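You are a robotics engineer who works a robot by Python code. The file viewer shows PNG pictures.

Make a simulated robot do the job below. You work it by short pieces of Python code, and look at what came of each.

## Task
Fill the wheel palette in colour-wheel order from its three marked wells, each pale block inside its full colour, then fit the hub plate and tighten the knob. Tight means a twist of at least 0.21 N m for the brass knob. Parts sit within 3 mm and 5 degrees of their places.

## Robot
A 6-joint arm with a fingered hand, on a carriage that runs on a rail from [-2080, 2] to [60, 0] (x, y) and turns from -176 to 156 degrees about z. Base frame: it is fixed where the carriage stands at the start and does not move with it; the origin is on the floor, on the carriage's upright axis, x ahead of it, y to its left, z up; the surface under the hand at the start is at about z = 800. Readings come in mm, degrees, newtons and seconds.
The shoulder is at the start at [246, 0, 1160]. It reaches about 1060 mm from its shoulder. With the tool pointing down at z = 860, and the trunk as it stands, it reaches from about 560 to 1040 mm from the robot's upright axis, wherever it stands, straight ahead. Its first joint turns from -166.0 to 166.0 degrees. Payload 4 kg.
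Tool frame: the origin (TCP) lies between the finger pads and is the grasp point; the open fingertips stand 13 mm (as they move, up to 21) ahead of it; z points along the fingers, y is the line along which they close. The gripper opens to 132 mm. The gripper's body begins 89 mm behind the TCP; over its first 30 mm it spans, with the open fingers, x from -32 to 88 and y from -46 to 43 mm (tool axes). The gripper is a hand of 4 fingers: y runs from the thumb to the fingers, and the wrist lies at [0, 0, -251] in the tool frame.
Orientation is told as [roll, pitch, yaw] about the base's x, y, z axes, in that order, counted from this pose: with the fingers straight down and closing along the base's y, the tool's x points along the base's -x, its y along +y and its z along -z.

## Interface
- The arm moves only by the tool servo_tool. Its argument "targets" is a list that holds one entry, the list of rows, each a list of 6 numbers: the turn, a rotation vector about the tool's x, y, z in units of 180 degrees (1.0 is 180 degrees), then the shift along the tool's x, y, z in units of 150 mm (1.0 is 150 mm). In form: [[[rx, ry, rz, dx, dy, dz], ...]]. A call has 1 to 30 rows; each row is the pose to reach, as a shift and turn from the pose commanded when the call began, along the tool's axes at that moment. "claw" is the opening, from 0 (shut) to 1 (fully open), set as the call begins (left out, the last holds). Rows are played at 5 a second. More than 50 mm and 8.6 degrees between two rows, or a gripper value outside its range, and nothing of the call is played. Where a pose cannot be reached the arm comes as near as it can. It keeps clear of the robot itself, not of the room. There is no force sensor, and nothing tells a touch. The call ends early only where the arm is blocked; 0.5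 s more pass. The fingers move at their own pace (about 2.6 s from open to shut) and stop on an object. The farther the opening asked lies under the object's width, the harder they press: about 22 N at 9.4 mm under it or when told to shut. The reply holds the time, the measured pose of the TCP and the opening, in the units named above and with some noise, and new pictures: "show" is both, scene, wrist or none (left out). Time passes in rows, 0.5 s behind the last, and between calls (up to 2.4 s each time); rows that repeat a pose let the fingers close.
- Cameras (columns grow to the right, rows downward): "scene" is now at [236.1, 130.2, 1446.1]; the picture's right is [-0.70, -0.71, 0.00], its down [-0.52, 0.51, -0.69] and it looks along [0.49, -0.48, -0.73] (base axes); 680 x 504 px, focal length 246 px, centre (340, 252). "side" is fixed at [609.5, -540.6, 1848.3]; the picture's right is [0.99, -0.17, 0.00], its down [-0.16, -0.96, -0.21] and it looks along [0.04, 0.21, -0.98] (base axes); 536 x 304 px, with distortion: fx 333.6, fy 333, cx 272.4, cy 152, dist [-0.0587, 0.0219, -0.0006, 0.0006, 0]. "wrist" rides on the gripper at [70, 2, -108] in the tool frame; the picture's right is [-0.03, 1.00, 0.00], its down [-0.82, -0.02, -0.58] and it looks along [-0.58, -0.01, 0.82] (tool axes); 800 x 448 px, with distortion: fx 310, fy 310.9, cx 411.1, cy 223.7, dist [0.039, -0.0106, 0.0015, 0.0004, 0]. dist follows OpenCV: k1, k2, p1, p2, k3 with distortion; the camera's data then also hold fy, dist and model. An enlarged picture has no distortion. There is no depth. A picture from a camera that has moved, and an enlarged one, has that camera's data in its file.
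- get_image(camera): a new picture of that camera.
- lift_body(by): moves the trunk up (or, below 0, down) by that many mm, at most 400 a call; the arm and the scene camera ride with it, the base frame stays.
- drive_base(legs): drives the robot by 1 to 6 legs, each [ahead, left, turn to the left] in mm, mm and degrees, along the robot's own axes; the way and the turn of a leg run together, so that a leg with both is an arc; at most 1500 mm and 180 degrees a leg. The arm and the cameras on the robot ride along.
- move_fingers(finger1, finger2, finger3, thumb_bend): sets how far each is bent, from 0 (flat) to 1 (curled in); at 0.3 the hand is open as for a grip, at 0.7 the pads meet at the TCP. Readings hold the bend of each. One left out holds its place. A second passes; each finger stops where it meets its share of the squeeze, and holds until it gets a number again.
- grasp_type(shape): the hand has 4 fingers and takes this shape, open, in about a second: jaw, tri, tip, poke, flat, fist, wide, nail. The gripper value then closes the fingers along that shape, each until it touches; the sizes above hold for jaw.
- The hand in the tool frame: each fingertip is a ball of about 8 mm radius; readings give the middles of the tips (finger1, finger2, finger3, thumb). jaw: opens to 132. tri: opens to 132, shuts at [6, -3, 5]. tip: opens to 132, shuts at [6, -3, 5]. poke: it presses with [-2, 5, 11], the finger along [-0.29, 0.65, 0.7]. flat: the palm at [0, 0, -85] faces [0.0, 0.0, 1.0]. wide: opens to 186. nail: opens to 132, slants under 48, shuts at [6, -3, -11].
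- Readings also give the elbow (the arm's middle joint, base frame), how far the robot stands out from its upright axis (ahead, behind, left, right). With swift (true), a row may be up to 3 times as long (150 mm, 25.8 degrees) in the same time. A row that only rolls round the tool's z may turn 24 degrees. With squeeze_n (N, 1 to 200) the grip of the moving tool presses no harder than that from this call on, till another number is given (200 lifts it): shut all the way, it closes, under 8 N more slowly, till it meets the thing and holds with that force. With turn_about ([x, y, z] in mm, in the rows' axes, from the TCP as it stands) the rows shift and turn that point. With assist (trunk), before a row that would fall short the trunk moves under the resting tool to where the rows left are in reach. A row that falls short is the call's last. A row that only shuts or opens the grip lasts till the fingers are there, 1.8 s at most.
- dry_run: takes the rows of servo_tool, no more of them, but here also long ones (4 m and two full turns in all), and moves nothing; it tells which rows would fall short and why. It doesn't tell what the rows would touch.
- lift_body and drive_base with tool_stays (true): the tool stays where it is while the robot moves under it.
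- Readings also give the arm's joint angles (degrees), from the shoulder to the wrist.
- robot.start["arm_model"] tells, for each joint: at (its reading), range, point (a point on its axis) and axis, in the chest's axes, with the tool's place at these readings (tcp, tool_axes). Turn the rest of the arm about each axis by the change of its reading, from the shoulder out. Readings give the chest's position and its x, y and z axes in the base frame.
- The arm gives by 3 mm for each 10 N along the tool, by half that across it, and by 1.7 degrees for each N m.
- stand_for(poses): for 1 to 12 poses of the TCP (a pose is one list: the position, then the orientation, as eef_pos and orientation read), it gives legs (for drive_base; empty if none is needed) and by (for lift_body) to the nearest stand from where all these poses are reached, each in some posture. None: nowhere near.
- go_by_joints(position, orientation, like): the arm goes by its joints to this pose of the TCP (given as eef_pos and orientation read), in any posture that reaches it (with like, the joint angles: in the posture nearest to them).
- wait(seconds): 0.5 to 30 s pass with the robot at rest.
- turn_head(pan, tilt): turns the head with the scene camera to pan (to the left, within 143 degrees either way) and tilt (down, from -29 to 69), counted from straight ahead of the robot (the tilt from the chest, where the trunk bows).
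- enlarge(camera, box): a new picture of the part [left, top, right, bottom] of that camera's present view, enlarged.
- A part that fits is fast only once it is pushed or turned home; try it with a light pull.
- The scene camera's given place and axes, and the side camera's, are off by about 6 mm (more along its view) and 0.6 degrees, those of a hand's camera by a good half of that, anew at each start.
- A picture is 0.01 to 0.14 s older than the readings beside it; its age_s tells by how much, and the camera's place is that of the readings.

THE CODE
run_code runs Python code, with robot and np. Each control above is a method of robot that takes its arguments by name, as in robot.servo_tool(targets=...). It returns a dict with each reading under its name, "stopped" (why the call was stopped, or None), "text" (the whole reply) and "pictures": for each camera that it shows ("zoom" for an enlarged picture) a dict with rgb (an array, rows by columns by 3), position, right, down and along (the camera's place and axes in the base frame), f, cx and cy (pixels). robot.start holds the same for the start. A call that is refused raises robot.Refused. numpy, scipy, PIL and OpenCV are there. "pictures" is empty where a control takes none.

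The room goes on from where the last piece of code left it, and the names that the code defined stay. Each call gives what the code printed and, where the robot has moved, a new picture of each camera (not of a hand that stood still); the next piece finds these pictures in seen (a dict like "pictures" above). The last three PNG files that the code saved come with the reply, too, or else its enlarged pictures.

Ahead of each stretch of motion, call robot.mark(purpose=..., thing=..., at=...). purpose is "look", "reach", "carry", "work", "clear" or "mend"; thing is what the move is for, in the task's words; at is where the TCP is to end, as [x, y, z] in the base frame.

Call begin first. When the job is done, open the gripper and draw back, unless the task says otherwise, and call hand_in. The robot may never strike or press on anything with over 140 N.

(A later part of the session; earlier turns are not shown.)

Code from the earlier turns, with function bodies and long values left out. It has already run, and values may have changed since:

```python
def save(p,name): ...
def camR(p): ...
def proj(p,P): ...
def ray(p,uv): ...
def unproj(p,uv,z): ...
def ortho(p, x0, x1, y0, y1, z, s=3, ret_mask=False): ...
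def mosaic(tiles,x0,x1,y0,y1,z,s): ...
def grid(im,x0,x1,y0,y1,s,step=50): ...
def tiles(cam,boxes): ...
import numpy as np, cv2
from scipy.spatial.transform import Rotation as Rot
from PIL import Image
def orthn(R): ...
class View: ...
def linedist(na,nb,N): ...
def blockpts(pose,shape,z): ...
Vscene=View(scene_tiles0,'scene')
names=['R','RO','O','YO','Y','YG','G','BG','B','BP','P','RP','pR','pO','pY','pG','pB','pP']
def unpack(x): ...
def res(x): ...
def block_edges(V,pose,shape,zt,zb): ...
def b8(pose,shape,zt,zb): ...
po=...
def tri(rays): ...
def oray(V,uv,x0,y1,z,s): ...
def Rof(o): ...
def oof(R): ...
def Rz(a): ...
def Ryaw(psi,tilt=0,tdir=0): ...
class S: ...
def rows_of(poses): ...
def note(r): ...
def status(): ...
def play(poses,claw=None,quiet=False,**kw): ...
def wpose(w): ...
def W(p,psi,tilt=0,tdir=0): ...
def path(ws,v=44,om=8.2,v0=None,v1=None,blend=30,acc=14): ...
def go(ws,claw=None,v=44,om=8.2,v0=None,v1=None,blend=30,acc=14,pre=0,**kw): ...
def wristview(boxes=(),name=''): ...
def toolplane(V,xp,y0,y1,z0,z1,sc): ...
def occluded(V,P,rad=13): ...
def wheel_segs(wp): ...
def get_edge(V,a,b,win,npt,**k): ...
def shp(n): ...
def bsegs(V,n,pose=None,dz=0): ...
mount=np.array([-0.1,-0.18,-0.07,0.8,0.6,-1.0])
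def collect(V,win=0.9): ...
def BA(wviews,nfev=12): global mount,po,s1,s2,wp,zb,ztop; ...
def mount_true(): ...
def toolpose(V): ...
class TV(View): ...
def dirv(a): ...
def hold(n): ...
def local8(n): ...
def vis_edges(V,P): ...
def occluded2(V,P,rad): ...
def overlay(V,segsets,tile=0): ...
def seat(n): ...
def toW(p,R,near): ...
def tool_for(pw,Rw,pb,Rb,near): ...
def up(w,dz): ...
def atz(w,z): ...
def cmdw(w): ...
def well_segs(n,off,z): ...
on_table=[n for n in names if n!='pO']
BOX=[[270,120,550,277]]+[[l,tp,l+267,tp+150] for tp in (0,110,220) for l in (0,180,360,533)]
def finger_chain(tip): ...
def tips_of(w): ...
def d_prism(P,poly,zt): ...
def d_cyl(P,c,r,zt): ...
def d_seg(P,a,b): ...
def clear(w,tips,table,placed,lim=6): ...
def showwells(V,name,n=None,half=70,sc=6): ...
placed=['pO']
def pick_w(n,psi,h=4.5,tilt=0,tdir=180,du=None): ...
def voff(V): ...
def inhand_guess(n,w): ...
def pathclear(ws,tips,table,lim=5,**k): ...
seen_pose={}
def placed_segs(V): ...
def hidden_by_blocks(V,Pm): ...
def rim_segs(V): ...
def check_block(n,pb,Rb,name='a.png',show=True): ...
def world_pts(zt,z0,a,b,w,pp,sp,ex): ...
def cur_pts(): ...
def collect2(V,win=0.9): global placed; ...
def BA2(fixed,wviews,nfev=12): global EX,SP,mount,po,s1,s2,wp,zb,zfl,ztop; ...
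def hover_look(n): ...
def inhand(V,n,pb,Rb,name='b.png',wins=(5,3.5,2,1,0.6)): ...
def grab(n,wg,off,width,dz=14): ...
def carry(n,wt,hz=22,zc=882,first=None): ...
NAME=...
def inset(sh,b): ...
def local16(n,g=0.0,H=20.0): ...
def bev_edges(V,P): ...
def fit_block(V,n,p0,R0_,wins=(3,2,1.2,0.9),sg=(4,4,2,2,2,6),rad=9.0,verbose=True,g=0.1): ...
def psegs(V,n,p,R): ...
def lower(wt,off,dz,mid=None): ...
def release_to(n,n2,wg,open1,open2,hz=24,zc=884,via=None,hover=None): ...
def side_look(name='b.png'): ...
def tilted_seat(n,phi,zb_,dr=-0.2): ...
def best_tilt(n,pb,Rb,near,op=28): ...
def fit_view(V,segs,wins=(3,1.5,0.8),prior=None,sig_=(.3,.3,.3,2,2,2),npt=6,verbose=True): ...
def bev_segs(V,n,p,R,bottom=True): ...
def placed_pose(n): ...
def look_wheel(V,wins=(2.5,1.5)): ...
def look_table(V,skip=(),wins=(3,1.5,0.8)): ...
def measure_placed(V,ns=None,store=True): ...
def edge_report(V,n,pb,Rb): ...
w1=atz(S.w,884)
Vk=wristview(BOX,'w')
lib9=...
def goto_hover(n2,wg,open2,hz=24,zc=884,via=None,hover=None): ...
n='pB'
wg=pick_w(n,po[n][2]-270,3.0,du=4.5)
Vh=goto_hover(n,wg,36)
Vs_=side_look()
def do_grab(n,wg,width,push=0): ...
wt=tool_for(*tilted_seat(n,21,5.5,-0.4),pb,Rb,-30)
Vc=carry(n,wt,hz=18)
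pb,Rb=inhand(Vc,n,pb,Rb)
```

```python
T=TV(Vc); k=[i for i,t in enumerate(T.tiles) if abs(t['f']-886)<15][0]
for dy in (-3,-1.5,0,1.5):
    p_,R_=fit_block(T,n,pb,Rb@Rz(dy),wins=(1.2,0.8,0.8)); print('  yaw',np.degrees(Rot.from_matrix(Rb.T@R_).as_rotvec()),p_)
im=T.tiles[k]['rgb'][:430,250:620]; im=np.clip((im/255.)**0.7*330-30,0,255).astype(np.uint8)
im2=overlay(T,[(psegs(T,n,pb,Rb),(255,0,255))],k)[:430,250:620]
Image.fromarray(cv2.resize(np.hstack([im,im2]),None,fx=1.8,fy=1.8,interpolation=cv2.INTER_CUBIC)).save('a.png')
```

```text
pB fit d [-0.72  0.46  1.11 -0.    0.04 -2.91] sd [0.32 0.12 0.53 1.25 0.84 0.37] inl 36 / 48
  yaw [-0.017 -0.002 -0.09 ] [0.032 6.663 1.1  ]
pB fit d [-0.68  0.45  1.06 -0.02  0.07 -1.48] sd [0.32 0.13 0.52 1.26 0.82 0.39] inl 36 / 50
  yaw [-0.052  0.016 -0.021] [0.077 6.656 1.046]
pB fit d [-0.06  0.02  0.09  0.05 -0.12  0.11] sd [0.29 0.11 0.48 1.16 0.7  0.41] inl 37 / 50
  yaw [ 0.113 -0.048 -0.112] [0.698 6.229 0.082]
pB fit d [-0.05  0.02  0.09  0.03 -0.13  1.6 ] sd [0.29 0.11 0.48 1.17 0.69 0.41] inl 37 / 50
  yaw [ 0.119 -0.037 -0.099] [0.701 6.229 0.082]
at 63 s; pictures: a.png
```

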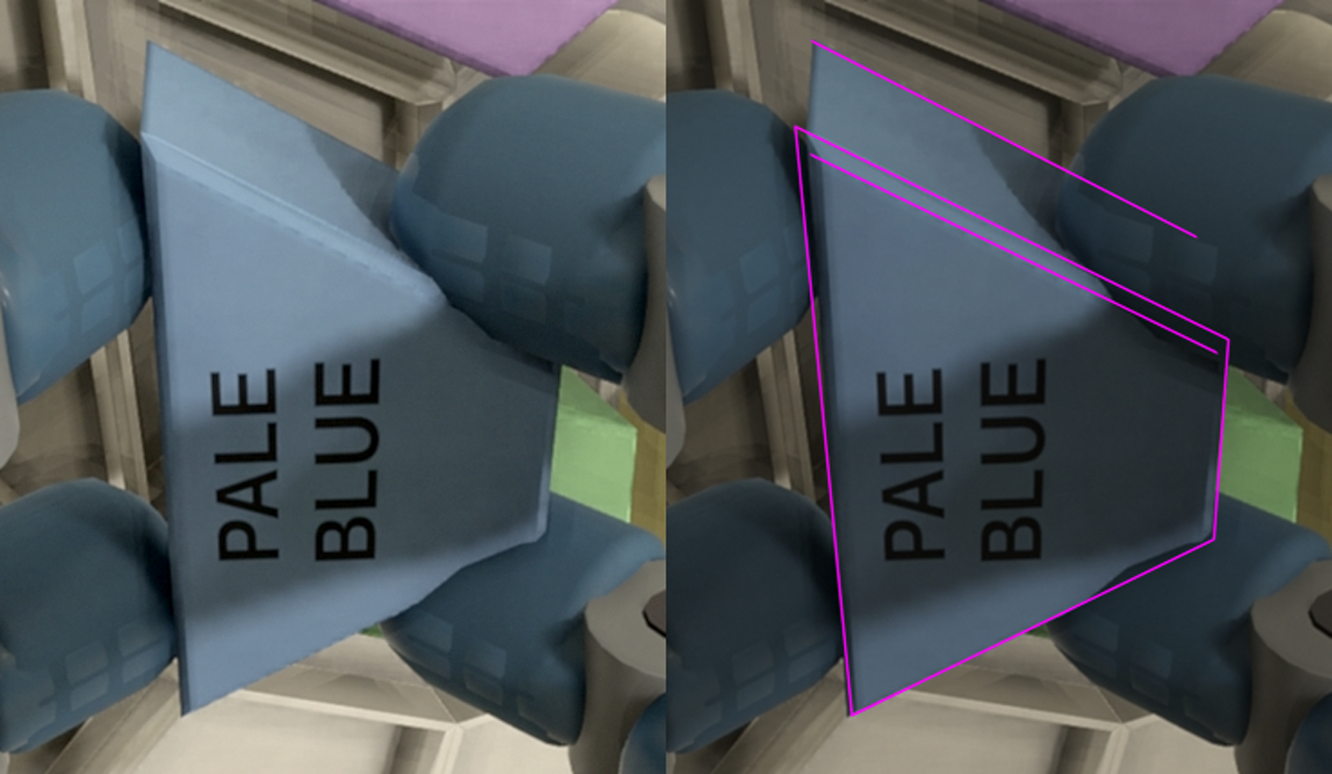

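```python
wt=tool_for(*tilted_seat(n,21,5.3,-0.4),pb,Rb,-30)
off=Vc.off.copy(); off[2]=0.3
lower(wt,off,0)
Vk,pb,Rb=check_block(n,pb,Rb); edge_report(Vk,n,pb,Rb)
def dry(ws,step=25):
    rows=path([S.w]+list(ws),v=150,om=step,v0=150,v1=150)
    if len(rows)>30: rows=[rows[i] for i in np.linspace(0,len(rows)-1,30).astype(int)]
    r=robot.dry_run(targets=[rows_of([wpose(w) for w in rows])]); print(r['text']); return r
wgR=pick_w('pR',po['pR'][2]-90,3.0,du=4.5); pbR,RbR=inhand_guess('pR',wgR); pbR[1]-=2
wtR=tool_for(*tilted_seat('pR',21,5.3,-0.4),pbR,RbR,30); print(wgR,wtR)
r=dry([atz(S.w,884),atz(wgR,884),wgR,atz(wgR,884),atz(wtR,884),wtR]); print({k:v for k,v in r.items() if k!='text'})
```

```text
t 63.4 pos [658.4, -555.9, 839.6] ori [21.4, 0.4, -30.5] | meas-cmd [ 0.2 -0.2  1.1] [0.01 0.26 0.07] w 20.0 J [60.1, 69.6, 0.0, 57.8, 20.3, 65.2, -130.1]  
[[18.0, 17.2, 3.7], [-17.8, 16.0, 4.3], [-17.7, -16.3, 4.2], [17.4, -15.1, 4.1]]
c corr-prior [-0.01  0.04  0.01 -1.52  1.19  0.17] sd [0.26 0.27 0.32] n 100 med 0.14
c corr-prior [-0.    0.06 -0.03 -1.45  1.64  0.51] sd [0.16 0.22 0.15] n 157 med 0.15
vision-cmd [-0.986 -2.559  0.828  0.15 ]
pB fit d [ 1.01  0.51 -1.67 -0.49  2.14 -0.29] sd [0.39 0.13 0.62 1.28 0.83 0.36] inl 36 / 53
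block-seat [ 8.242 -1.594 11.938] [-2.154 21.396  1.062]
outer bottom edge - seat [-0.145 -2.219  7.516]
[ 578.497 -159.802  821.435  -99.478    0.      -0.   ] [ 656.831 -464.573  840.585   29.976  -18.191  -10.492]
every row is in reach
fingertips at the last pose, as now bent (base frame): [[634.0, -462.0, 831.0], [665.0, -445.0, 831.0], [680.0, -470.0, 843.0], [649.0, -488.0, 842.0]]
{'stopped': None, 'every row is in reach': '', 'fingertips at the last pose, as now bent (base frame)': [[634.0, -462.0, 831.0], [665.0, -445.0, 831.0], [680.0, -470.0, 843.0], [649.0, -488.0, 842.0]], 'pictures': {}}
at 63 s; pictures: scene, wrist, side, a.png
```

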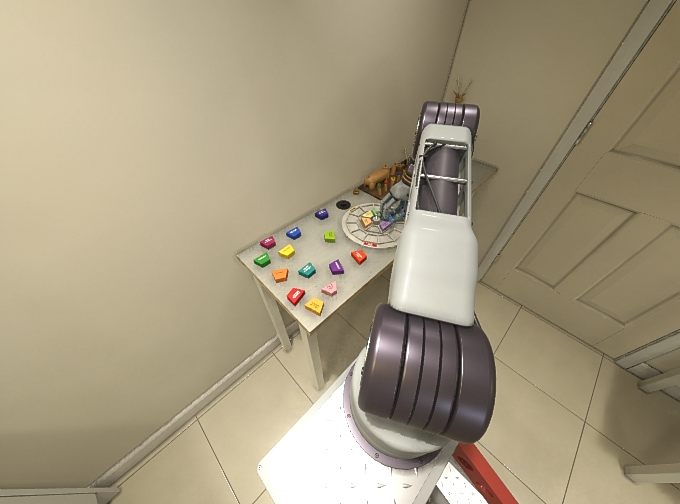

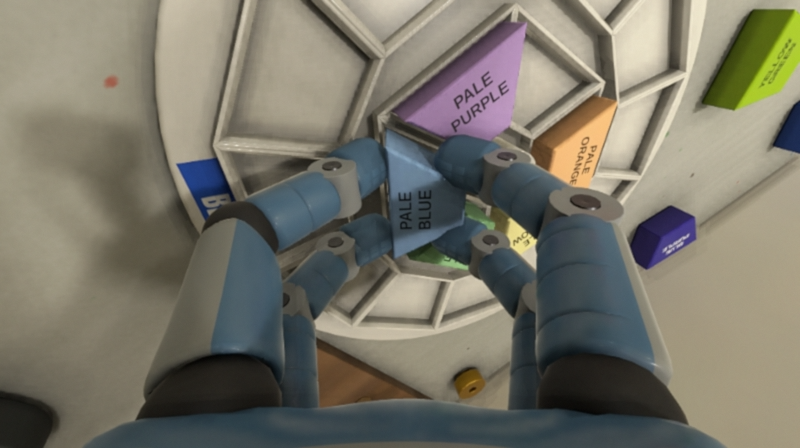

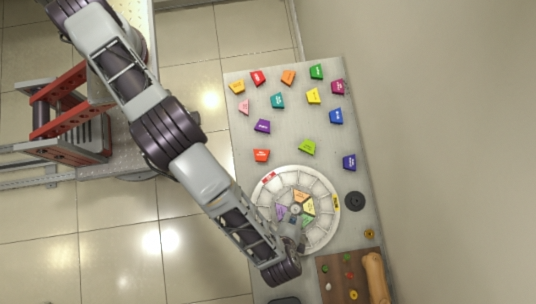

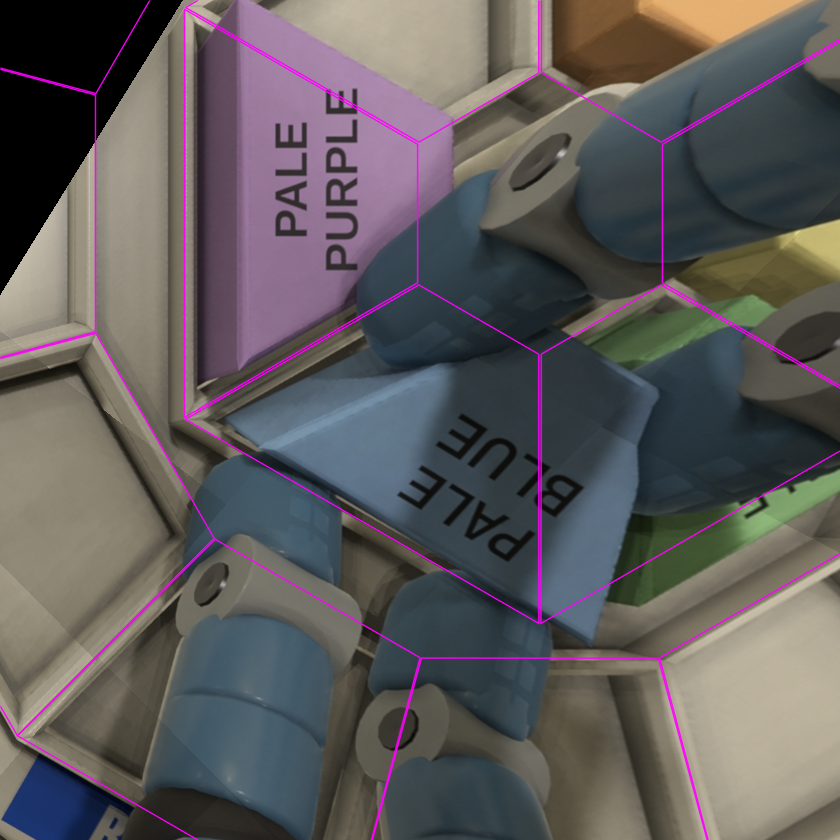

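```python
pw,Rw=seat(n); w=S.w.copy(); w[:3]+=Rw@np.array([-0.1,1.7,-0.3]); w[3]-=0.5
go([w])
Vk,pb,Rb=check_block(n,pb,Rb); edge_report(Vk,n,pb,Rb)
```

```text
t 63.8 pos [658.4, -556.9, 836.4] ori [21.5, 0.3, -31.0] | meas-cmd [-1.4 -0.4 -1.8] [-0.05 -0.04  0.04] w 20.0 J [60.1, 69.8, 0.0, 57.7, 20.4, 65.1, -129.8]  
c corr-prior [ 0.03 -0.01 -0.02 -1.88  0.24  0.18] sd [0.26 0.28 0.34] n 107 med 0.2
c corr-prior [ 0.05 -0.02 -0.07 -1.7   0.74  0.32] sd [0.16 0.22 0.15] n 161 med 0.16
vision-cmd [-1.846 -2.077 -0.328  0.141]
pB fit d [ 2.67 -0.29 -2.85  0.59  0.28 -2.77] sd [0.3  0.14 0.56 1.23 0.83 0.36] inl 32 / 60
block-seat [ 9.411 -3.507 13.044] [-1.807 20.816  3.335]
outer bottom edge - seat [ 1.261 -3.517  8.688]
at 64 s; pictures: scene, wrist, side, a.png
```

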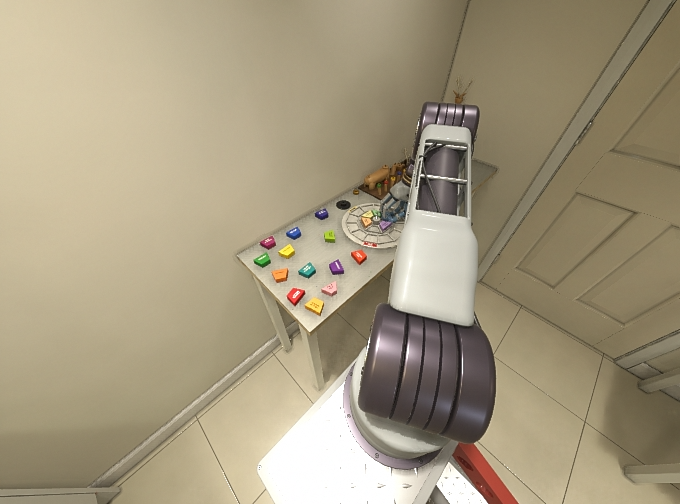

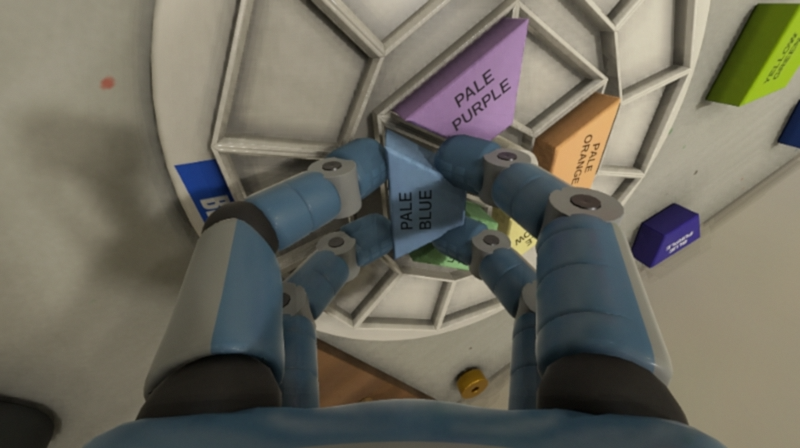

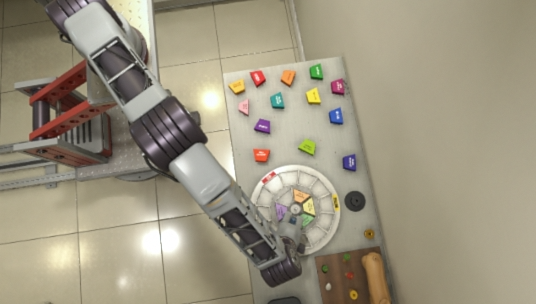

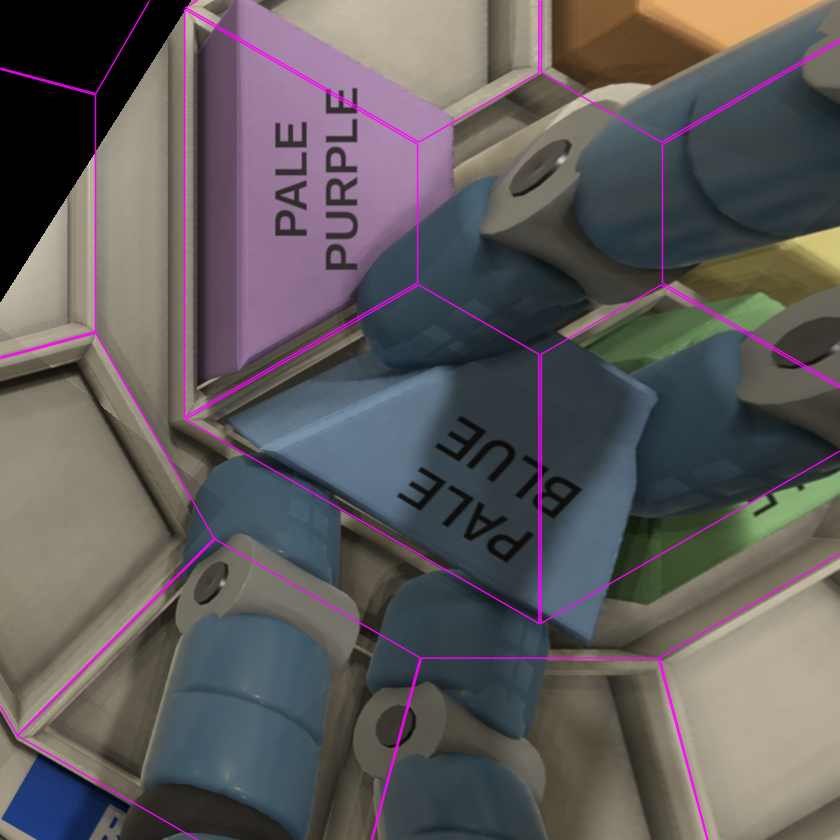

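```python
robot.mark(purpose='clear',thing='pale blue block',at=atz(S.w,884)[:3].round(1).tolist())
w1=atz(S.w,884); w1[:3]+=6*dirv(240)
go([w1],claw=29/132,pre=3,v0=4,v1=20)
Vk=wristview(BOX,'w'); Vk.corr=mount.copy(); seen_pose.pop('pG'); look_wheel(Vk)
for m in ('pB','pP','pG'): fit_block(Vk,m,*seat(m),wins=(2,1.2,0.8),sg=(4,4,4,6,6,6),bottom=False)
showwells(Vk,'a.png',n,80,5)
save(robot.enlarge(camera='scene',box=[340,195,410,247])['pictures']['zoom'],'b.png')
```

```text
t 66.5 pos [656.0, -562.4, 885.6] ori [21.4, 0.3, -31.0] | meas-cmd [-0.8 -0.7  1.6] [-0.13  0.01  0.04] w 29.2 J [60.4, 66.0, 0.0, 57.9, 19.8, 68.4, -128.7]  
w corr-prior [ 0.   -0.04 -0.06 -1.7   0.29  0.47] sd [0.29 0.28 0.31] n 123 med 0.15
w corr-prior [ 0.03 -0.01 -0.06 -1.32  0.31  1.  ] sd [0.22 0.24 0.19] n 161 med 0.18
vision-cmd [-1.338 -2.117  0.361  0.116]
pB fit d [ 0.53  0.39 -0.53 -0.51 -0.38  0.17] sd [0.71 0.2  1.45 0.64 1.71 0.39] inl 48 / 54
pP fit d [-1.27  0.4   1.55  2.49  1.78  0.65] sd [0.51 0.28 1.22 1.76 0.95 0.49] inl 51 / 54
pG fit d [-1.26 -0.44  1.73  3.79 -1.66  2.29] sd [1.41 0.24 1.68 1.41 1.42 0.66] inl 31 / 39
at 67 s; pictures: scene, wrist, side, a.png, b.png
```

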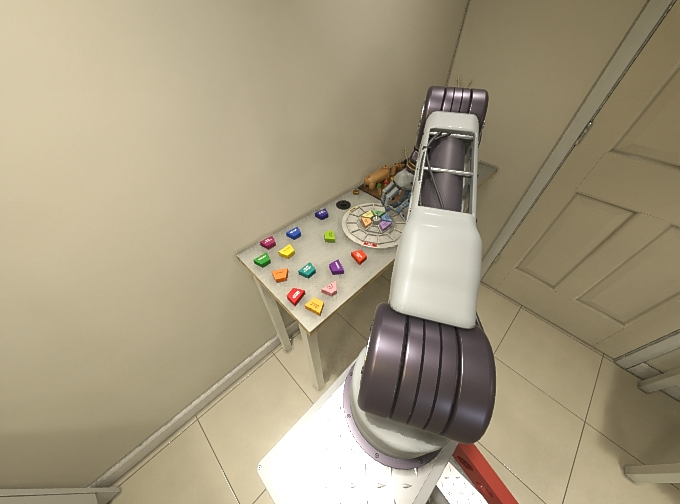

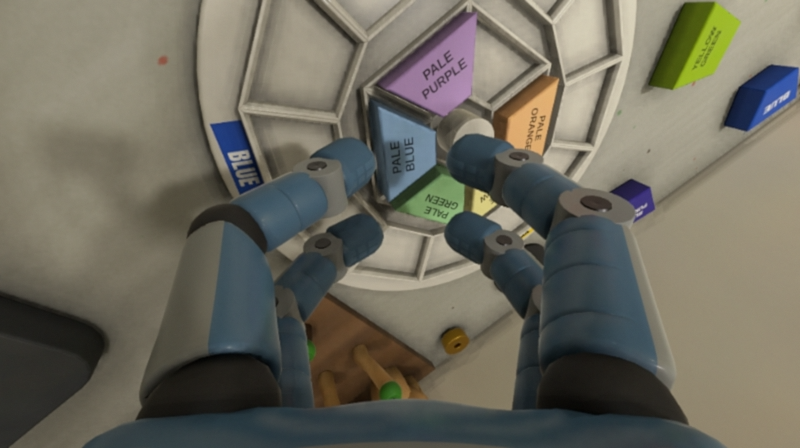

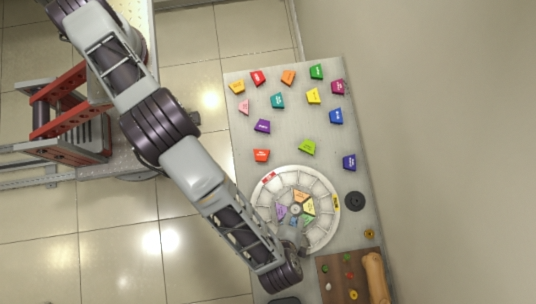

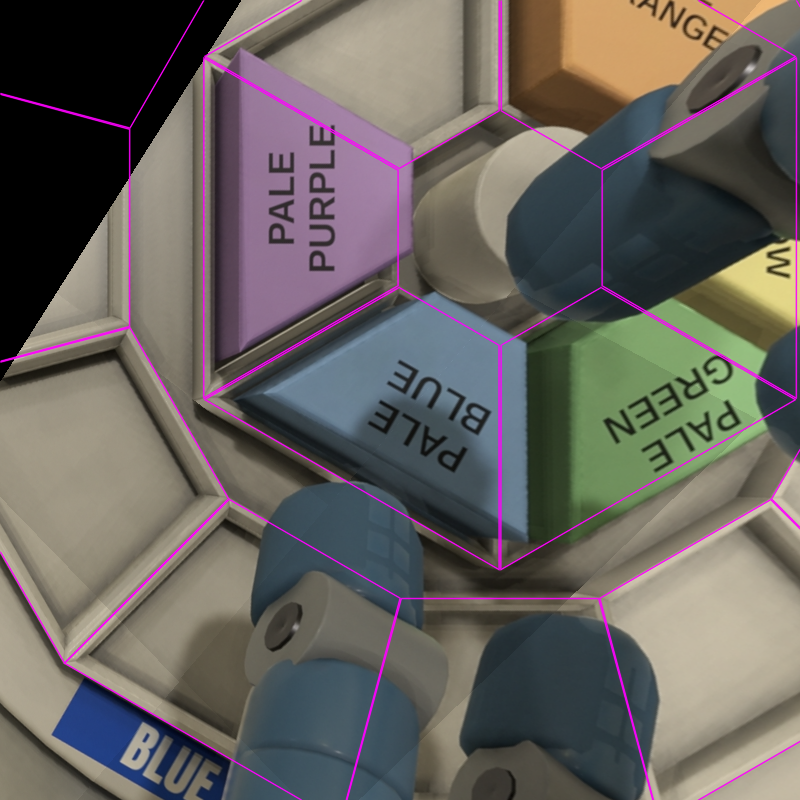

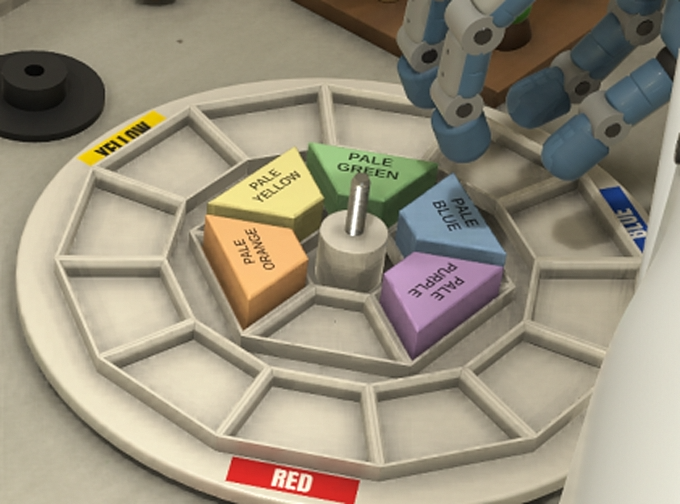

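```python
Vsc2=View(tiles('scene',[[340,195,410,247],[325,180,395,232]]),'scene2'); Vsc2.corr=Vscene.corr.copy()
placed.append('pB')
n='pR'; wg=wgR; print(clear(wg,36,on_table,placed))
Vh=goto_hover(n,wg,36)
Vs_=side_look(); measure_placed(Vs_)
pb,Rb=do_grab(n,wg,17,1.5)
wt=tool_for(*tilted_seat(n,21,6.5,-0.4),pb,Rb,30); print(wt)
r=dry([atz(S.w,884),atz(wt,884),wt])
```

```text
{'pR': 2.1}
path {}
t 69.8 pos [579.5, -157.5, 845.2] ori [0.1, 0.0, -99.5] | meas-cmd [1.  0.6 0.3] [-0.02 -0.1  -0.02] w 36.2 J [25.4, 38.4, 0.0, 136.3, 0.1, 5.4, -16.0]  
h corr-prior [-0.03  0.02 -0.    0.86  0.16 -0.6 ] sd [0.25 0.22 0.22] n 89 med 0.11
vision-cmd [ 0.722 -1.408  0.84   0.009]
pO radial -0.04 side 0.60 turn -0.09 | pG radial 0.53 side 0.96 turn 0.18 | pP radial 0.92 side -1.52 turn 0.05 | pY radial 0.14 side 0.22 turn -0.18 | pB radial 0.08 side -0.19 turn 0.56 | 
t 70.6 pos [577.8, -159.1, 821.2] ori [0.0, 0.0, -99.5] | meas-cmd [ 0.  -0.7  0.2] [ 0.    0.   -0.01] w 36.2 J [25.6, 42.2, 0.0, 135.6, 0.1, 2.3, -16.2]  
t 72.0 pos [577.6, -159.0, 821.3] ori [0.0, 0.0, -99.5] | meas-cmd [-0.2 -0.6  0.3] [ 0.    0.   -0.01] w 23.8 J [25.6, 42.2, 0.0, 135.7, 0.1, 2.2, -16.2]  
[[18.2, 15.9, 3.6], [-18.6, 17.0, 4.3], [-18.1, -17.3, 3.3], [19.5, -17.3, 4.5]]
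pR fit d [ 1.26  0.14 -0.92 -1.61  0.66  1.27] sd [0.3  0.1  0.55 1.19 0.78 0.41] inl 43 / 52
in hand [ 1.261 -5.863  0.082]
[[21.3, 17.4, -4.3], [23.2, -19.4, -4.6], [-11.1, -19.6, -2.7], [-12.0, 17.9, -4.3]]
[ 658.465 -465.144  840.072   31.376  -19.226  -11.895]
every row is in reach
fingertips at the last pose, as now bent (base frame): [[635.0, -463.0, 830.0], [666.0, -444.0, 830.0], [682.0, -471.0, 843.0], [651.0, -491.0, 843.0]]
at 72 s; pictures: scene, wrist, side, a.png, b.png, c.png
```

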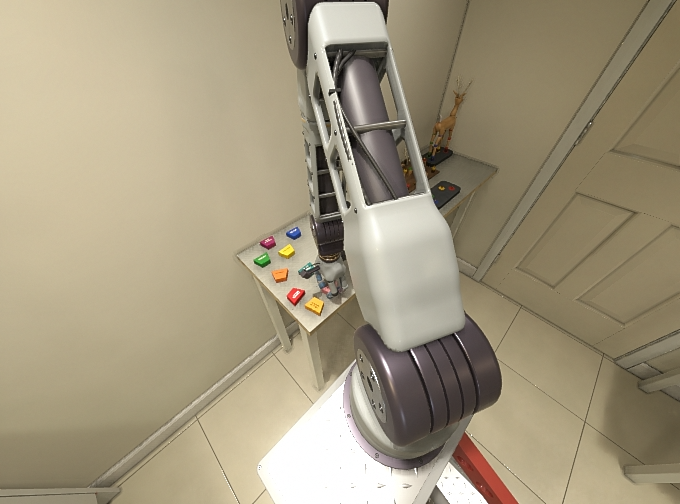

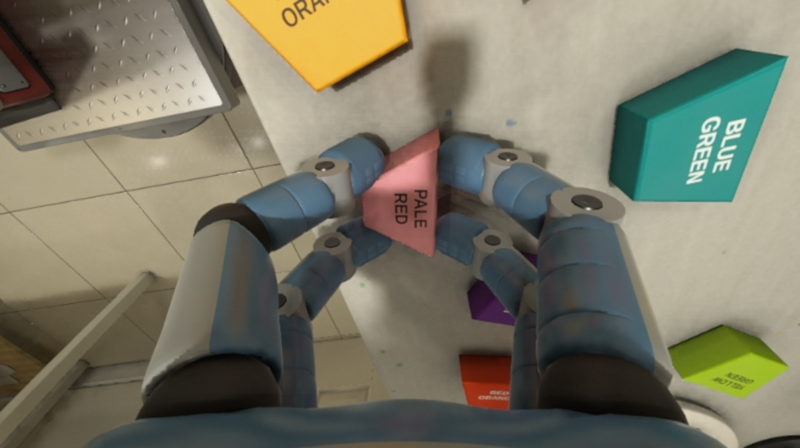

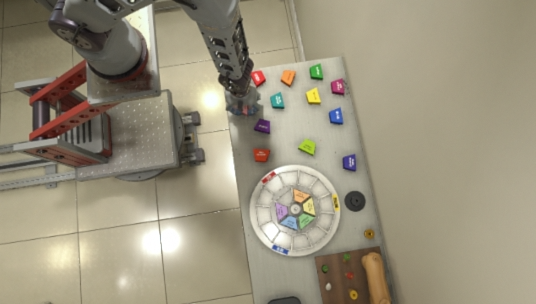

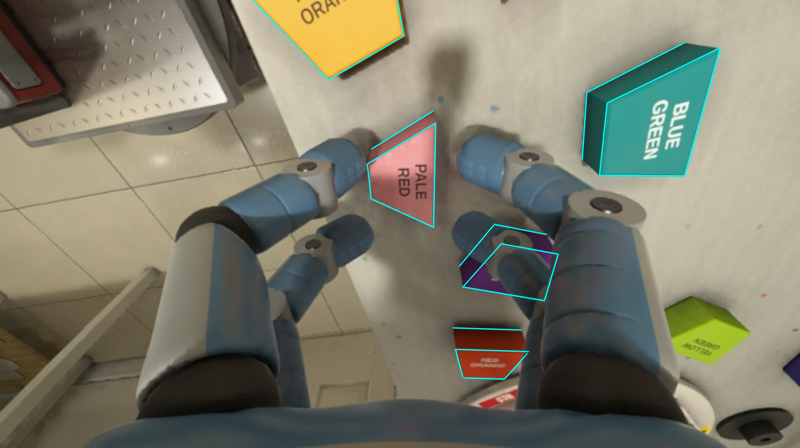

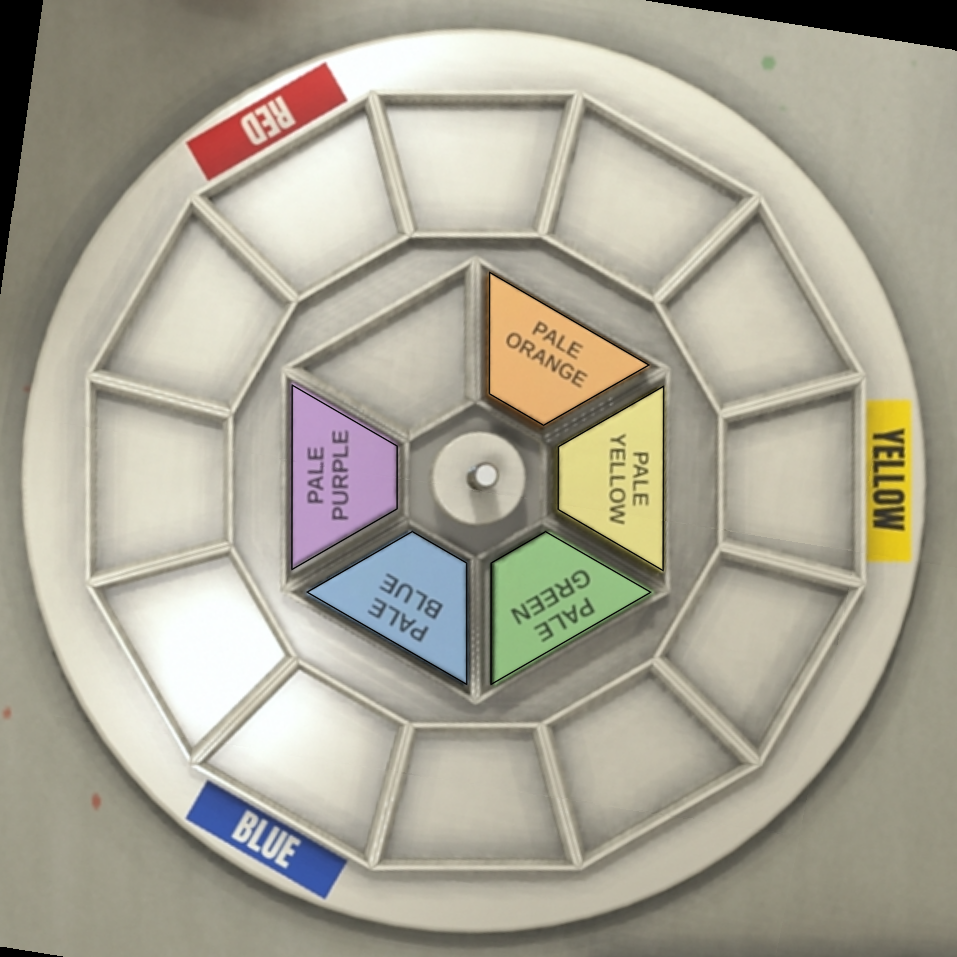

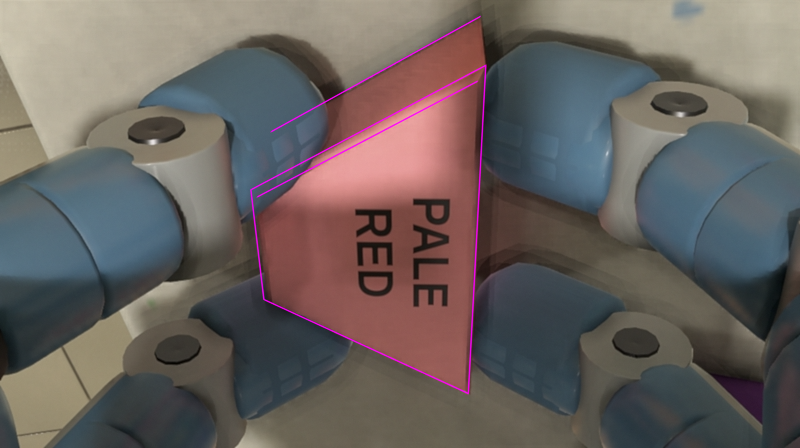

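```python
Vc=carry(n,wt,hz=18)
pb,Rb=inhand(Vc,n,pb,Rb,wins=(2,1.2,0.8))
best_tilt(n,pb,Rb,30)
```

```text
{}
t 76.8 pos [657.9, -466.0, 856.8] ori [-22.8, 0.0, 31.1] | meas-cmd [-0.6 -2.6 -0.8] [-0.24  0.02 -0.3 ] w 23.6 J [46.5, 47.4, 0.0, 109.0, -72.9, 4.8, -95.7]  
[[18.2, 15.9, 3.6], [-18.6, 17.0, 4.3], [-18.1, -17.3, 3.3], [19.5, -17.3, 4.5]]
w corr-prior [-0.02  0.04  0.01  0.52  0.08 -1.26] sd [0.28 0.23 0.24] n 155 med 0.24
w corr-prior [ 0.02  0.07 -0.05 -0.13  0.43 -1.34] sd [0.22 0.19 0.14] n 171 med 0.23
vision-cmd [-1.003 -1.468 -0.333 -0.174]
pR fit d [-0.39  0.08  0.03 -0.9   1.01 -0.21] sd [0.3  0.11 0.55 1.21 0.77 0.45] inl 38 / 52
in hand [ 0.869 -5.786  0.112]
[[21.2, 17.6, -4.9], [23.0, -19.2, -4.6], [-11.3, -19.3, -2.1], [-12.1, 18.3, -4.4]]
10 10.5 {'wpO': 2.1, 'wpP': 0.7} open {'wpO': 1.6, 'wpP': 1.4}
14 8.5 {'wpO': 1.8, 'wpP': 0.6, 'rim': 5.6} open {'wpO': 1.6, 'wpP': 1.7, 'rim': 3.9}
17 7.0 {'wpO': 1.6, 'wpP': 0.6, 'rim': 4.0} open {'wpO': 1.7, 'wpP': 1.9, 'rim': 2.0}
20 5.5 {'wpO': 1.3, 'wpP': 0.4, 'rim': 2.5} open {'wpO': 1.6, 'wpP': 2.0, 'rim': -0.3}
23 4.0 {'wpO': 1.1, 'wpP': 0.4, 'rim': 1.3} open {'wpO': 1.5, 'wpP': 2.1, 'rim': -2.4}
at 77 s; pictures: scene, wrist, side, a.png, b.png
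```

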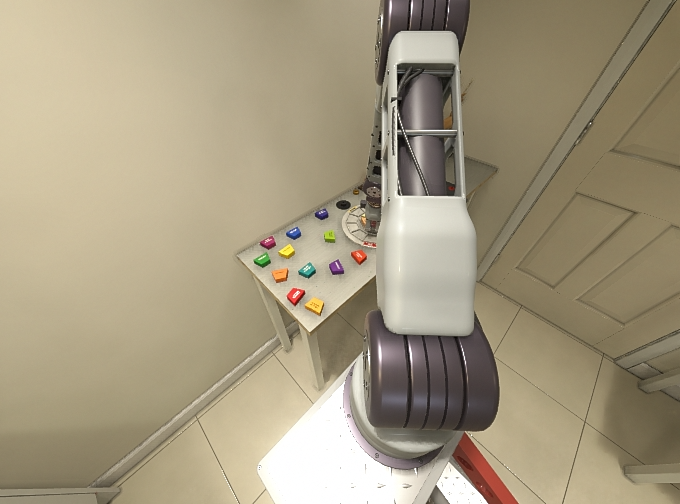

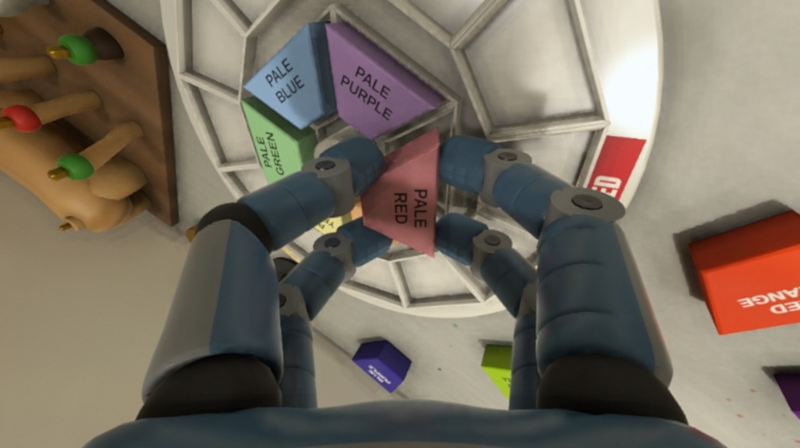

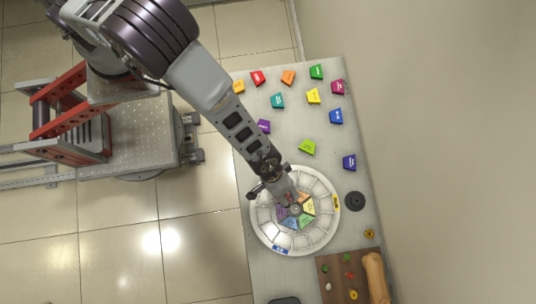

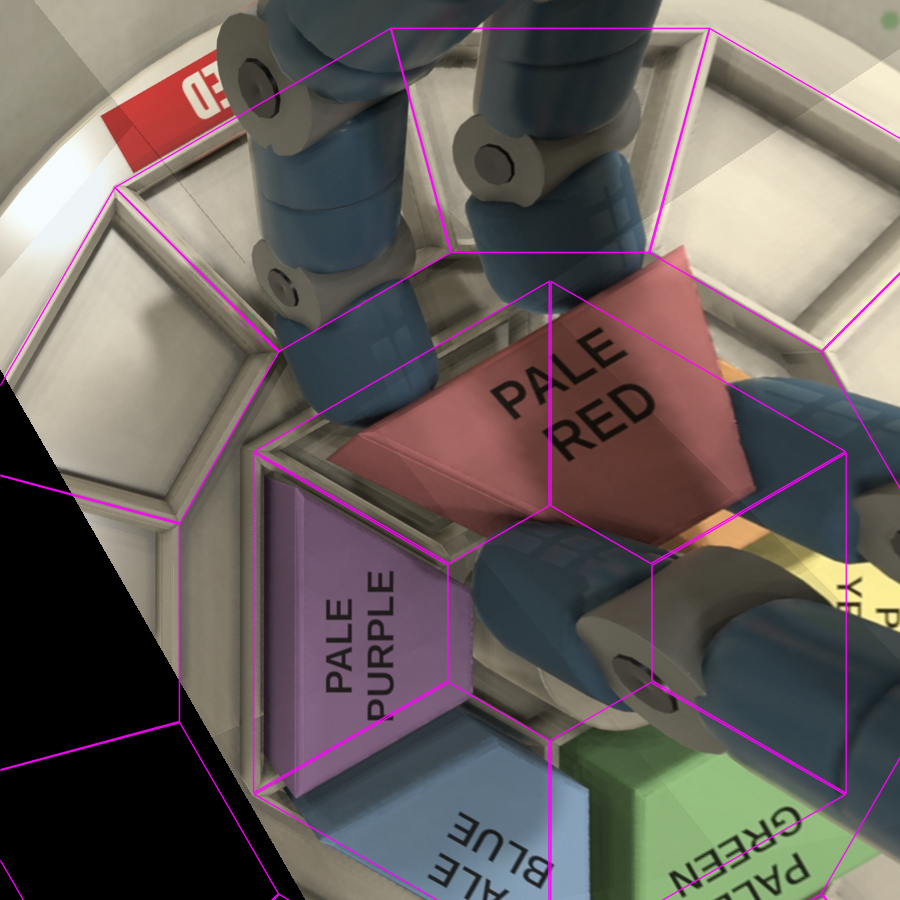

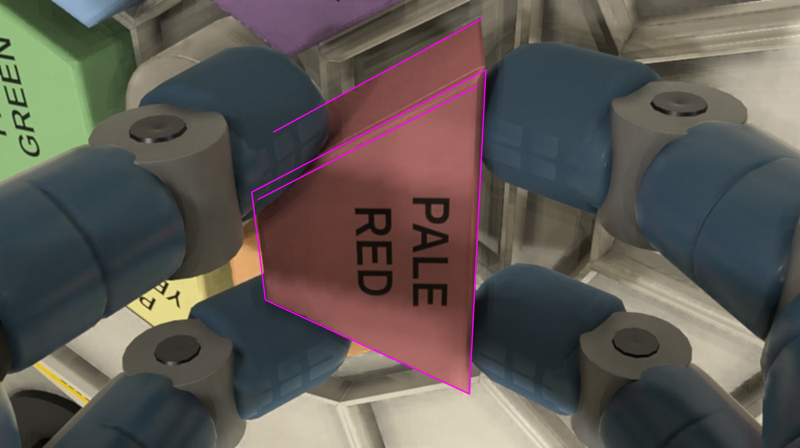

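```python
wt=tool_for(*tilted_seat(n,21,6.0,-0.2),pb,Rb,30); print(wt)
off=Vc.off.copy(); off[2]=0.2
wc=wt-off
r=go([up(wc,7),wc],v=5,v0=4,v1=2,blend=5)
Vk=wristview(BOX,'w'); Vk.corr=mount.copy(); look_wheel(Vk); edge_report(Vk,n,pb,Rb); showwells(Vk,'a.png',n)
```

```text
[ 658.096 -465.241  839.56    31.363  -19.452  -13.249]
t 78.4 pos [660.1, -465.7, 840.4] ori [-23.4, -1.0, 31.5] | meas-cmd [ 1.  -1.9  1. ] [ 0.05  0.13 -0.26] w 23.6 J [46.9, 49.4, 0.0, 108.9, -109.3, 3.8, -59.6]  
w corr-prior [-0.1  -0.04  0.07  0.52 -0.66 -1.09] sd [0.28 0.22 0.24] n 149 med 0.28
w corr-prior [ 0.03  0.03 -0.04  0.12 -0.29 -0.68] sd [0.22 0.19 0.15] n 154 med 0.21
vision-cmd [-0.648 -1.796  0.498 -0.174]
outer bottom edge - seat [-0.546 -0.087  6.312]
at 78 s; pictures: scene, wrist, side, a.png
```

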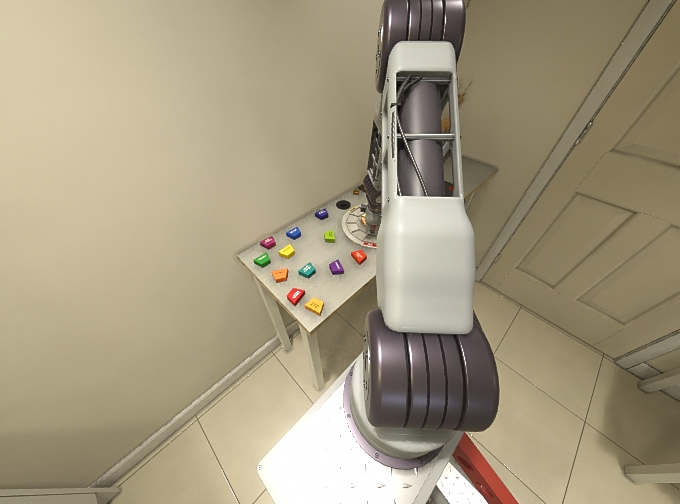

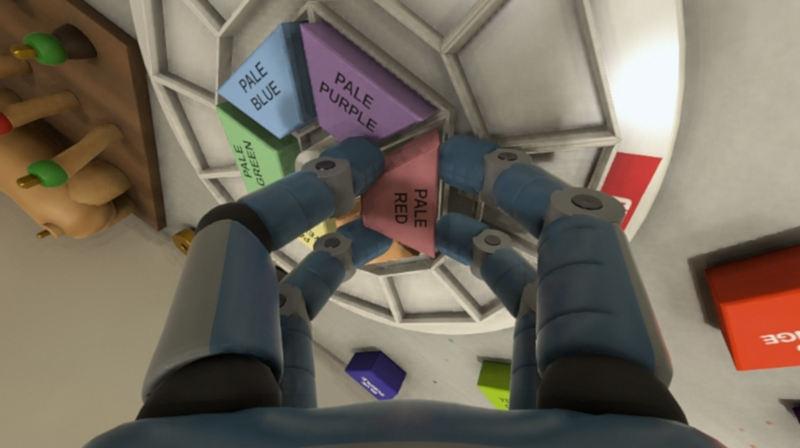

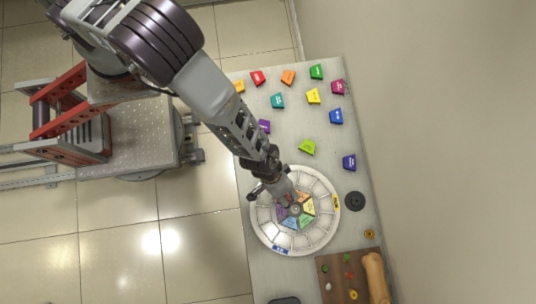

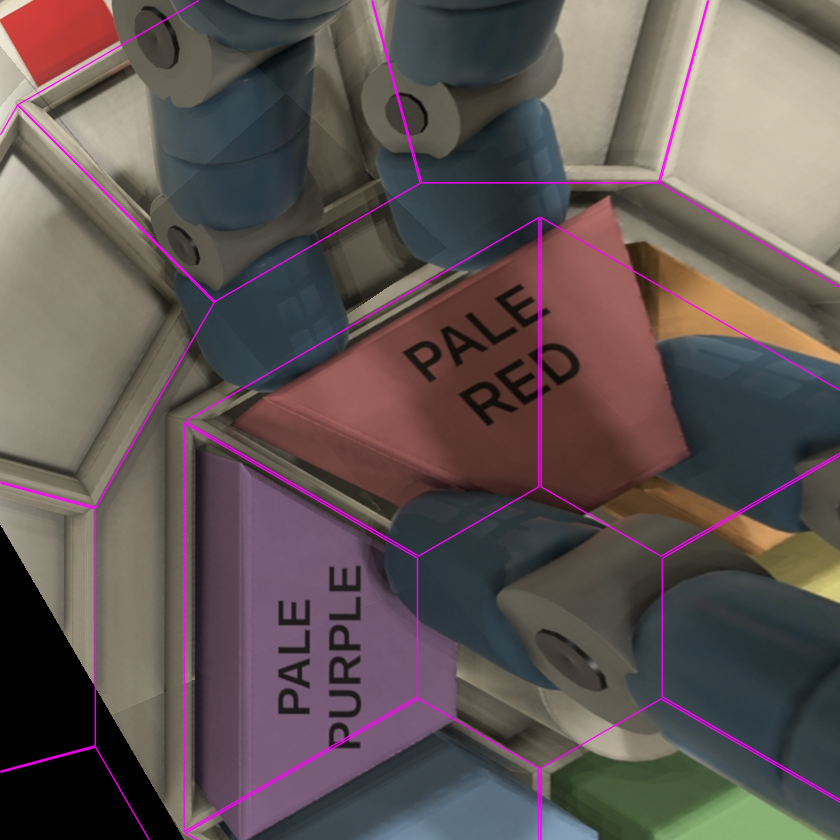

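```python
robot.mark(purpose='clear',thing='pale red block',at=atz(S.w,884)[:3].round(1).tolist())
w1=atz(S.w,884); w1[:3]+=6*dirv(120); w1[4:]*=0.7; w1[3]-=6
go([up(S.w,12),w1],claw=30/132,pre=3,v=12,om=3,v0=4,v1=12,blend=8)
Vk=wristview(BOX,'w'); Vk.corr=mount.copy(); look_wheel(Vk)
fit_block(Vk,n,*seat(n),wins=(2,1.2,0.8),sg=(4,4,4,6,6,6),bottom=False); showwells(Vk,'a.png',n,80,5)
placed.append('pR')
allo=[m for m in names if m[0]!='p']
for m in ('R','RO'):
  for oth in ([],[q for q in allo if q!=m]):
    for phi,dz in ((0,2),(0,4),(5,2),(5,3)):
        w=tool_for(*tilted_seat(m,phi,dz,0),np.array([0,0,0.5]),Ryaw(0).T@Rz(90),0)
        print(m,len(oth),phi,dz,clear(w,35,[],placed+oth),'open',clear(w,43,[],placed+oth))
```

```text
t 80.8 pos [658.4, -463.3, 857.0] ori [-22.7, -1.4, 30.6] | meas-cmd [  2.3  -4.7 -27. ] [-6.14 -2.09  4.49] w 30.8 J [47.0, 47.4, 0.0, 109.2, -73.3, 3.6, -94.8]  
w corr-prior [-0.01  0.04 -0.02  0.15  0.85 -0.23] sd [0.27 0.22 0.24] n 178 med 0.25
w corr-prior [ 0.04  0.01 -0.08 -0.14  1.17 -0.45] sd [0.23 0.17 0.14] n 196 med 0.21
vision-cmd [  0.743  -5.971 -27.918   4.952]
pR fit d [-1.93 -0.94  2.04  0.6  -3.1   0.01] sd [1.08 0.22 1.77 1.1  2.07 0.7 ] inl 43 / 45
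R 0 0 2 {'wpR': 1.4, 'rim': 1.4} open {'wpR': -0.9, 'rim': 3.2}
R 0 0 4 {'wpR': 2.8, 'rim': 3.1} open {'wpR': -0.3, 'rim': 4.7}
R 0 5 2 {'wpR': 5.6, 'rim': 2.1} open {'wpR': 2.5, 'rim': 5.5}
R 0 5 3 {'wpR': 6.0, 'rim': 2.8} open {'wpR': 3.1}
R 11 0 2 {'wpR': 1.4, 'wRO': -0.3, 'wRP': -0.3, 'rim': 1.4} open {'wpR': -0.9, 'wRO': 2.6, 'wRP': 2.6, 'rim': 3.2}
R 11 0 4 {'wpR': 2.8, 'wRO': -0.3, 'wRP': -0.3, 'rim': 3.1} open {'wpR': -0.3, 'wRO': 2.6, 'wRP': 2.6, 'rim': 4.7}
R 11 5 2 {'wpR': 5.6, 'wRO': -1.0, 'wRP': -1.0, 'rim': 2.1} open {'wpR': 2.5, 'wRO': 1.5, 'wRP': 1.5, 'rim': 5.5}
R 11 5 3 {'wpR': 6.0, 'wRO': -0.8, 'wRP': -0.8, 'rim': 2.8} open {'wpR': 3.1, 'wRO': 1.7, 'wRP': 1.7}
RO 0 0 2 {'wpO': 1.8, 'wpR': 3.2, 'rim': 1.4} open {'wpO': -0.7, 'wpR': -0.0, 'rim': 2.5}
RO 0 0 4 {'wpO': 2.7, 'wpR': 3.7, 'rim': 3.1} open {'wpO': -0.6, 'wpR': 1.0, 'rim': 4.2}
RO 0 5 2 {'wpO': 4.5, 'rim': 2.1} open {'wpO': 2.0, 'wpR': 3.1, 'rim': 5.5}
RO 0 5 3 {'wpO': 4.9, 'rim': 2.8} open {'wpO': 2.7, 'wpR': 3.1}
RO 11 0 2 {'wpO': 1.8, 'wpR': 3.2, 'wR': -0.3, 'wO': -0.3, 'rim': 1.4} open {'wpO': -0.7, 'wpR': -0.0, 'wR': 2.6, 'wO': 2.6, 'rim': 2.5}
RO 11 0 4 {'wpO': 2.7, 'wpR': 3.7, 'wR': -0.3, 'wO': -0.3, 'rim': 3.1} open {'wpO': -0.6, 'wpR': 1.0, 'wR': 2.6, 'wO': 2.6, 'rim': 4.2}
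RO 11 5 2 {'wpO': 4.5, 'wR': -1.0, 'wO': -1.0, 'rim': 2.1} open {'wpO': 2.0, 'wpR': 3.1, 'wR': 1.5, 'wO': 1.5, 'rim': 5.5}
RO 11 5 3 {'wpO': 4.9, 'wR': -0.8, 'wO': -0.8, 'rim': 2.8} open {'wpO': 2.7, 'wpR': 3.1, 'wR': 1.7, 'wO': 1.7}
at 81 s; pictures: scene, wrist, side, a.png
```

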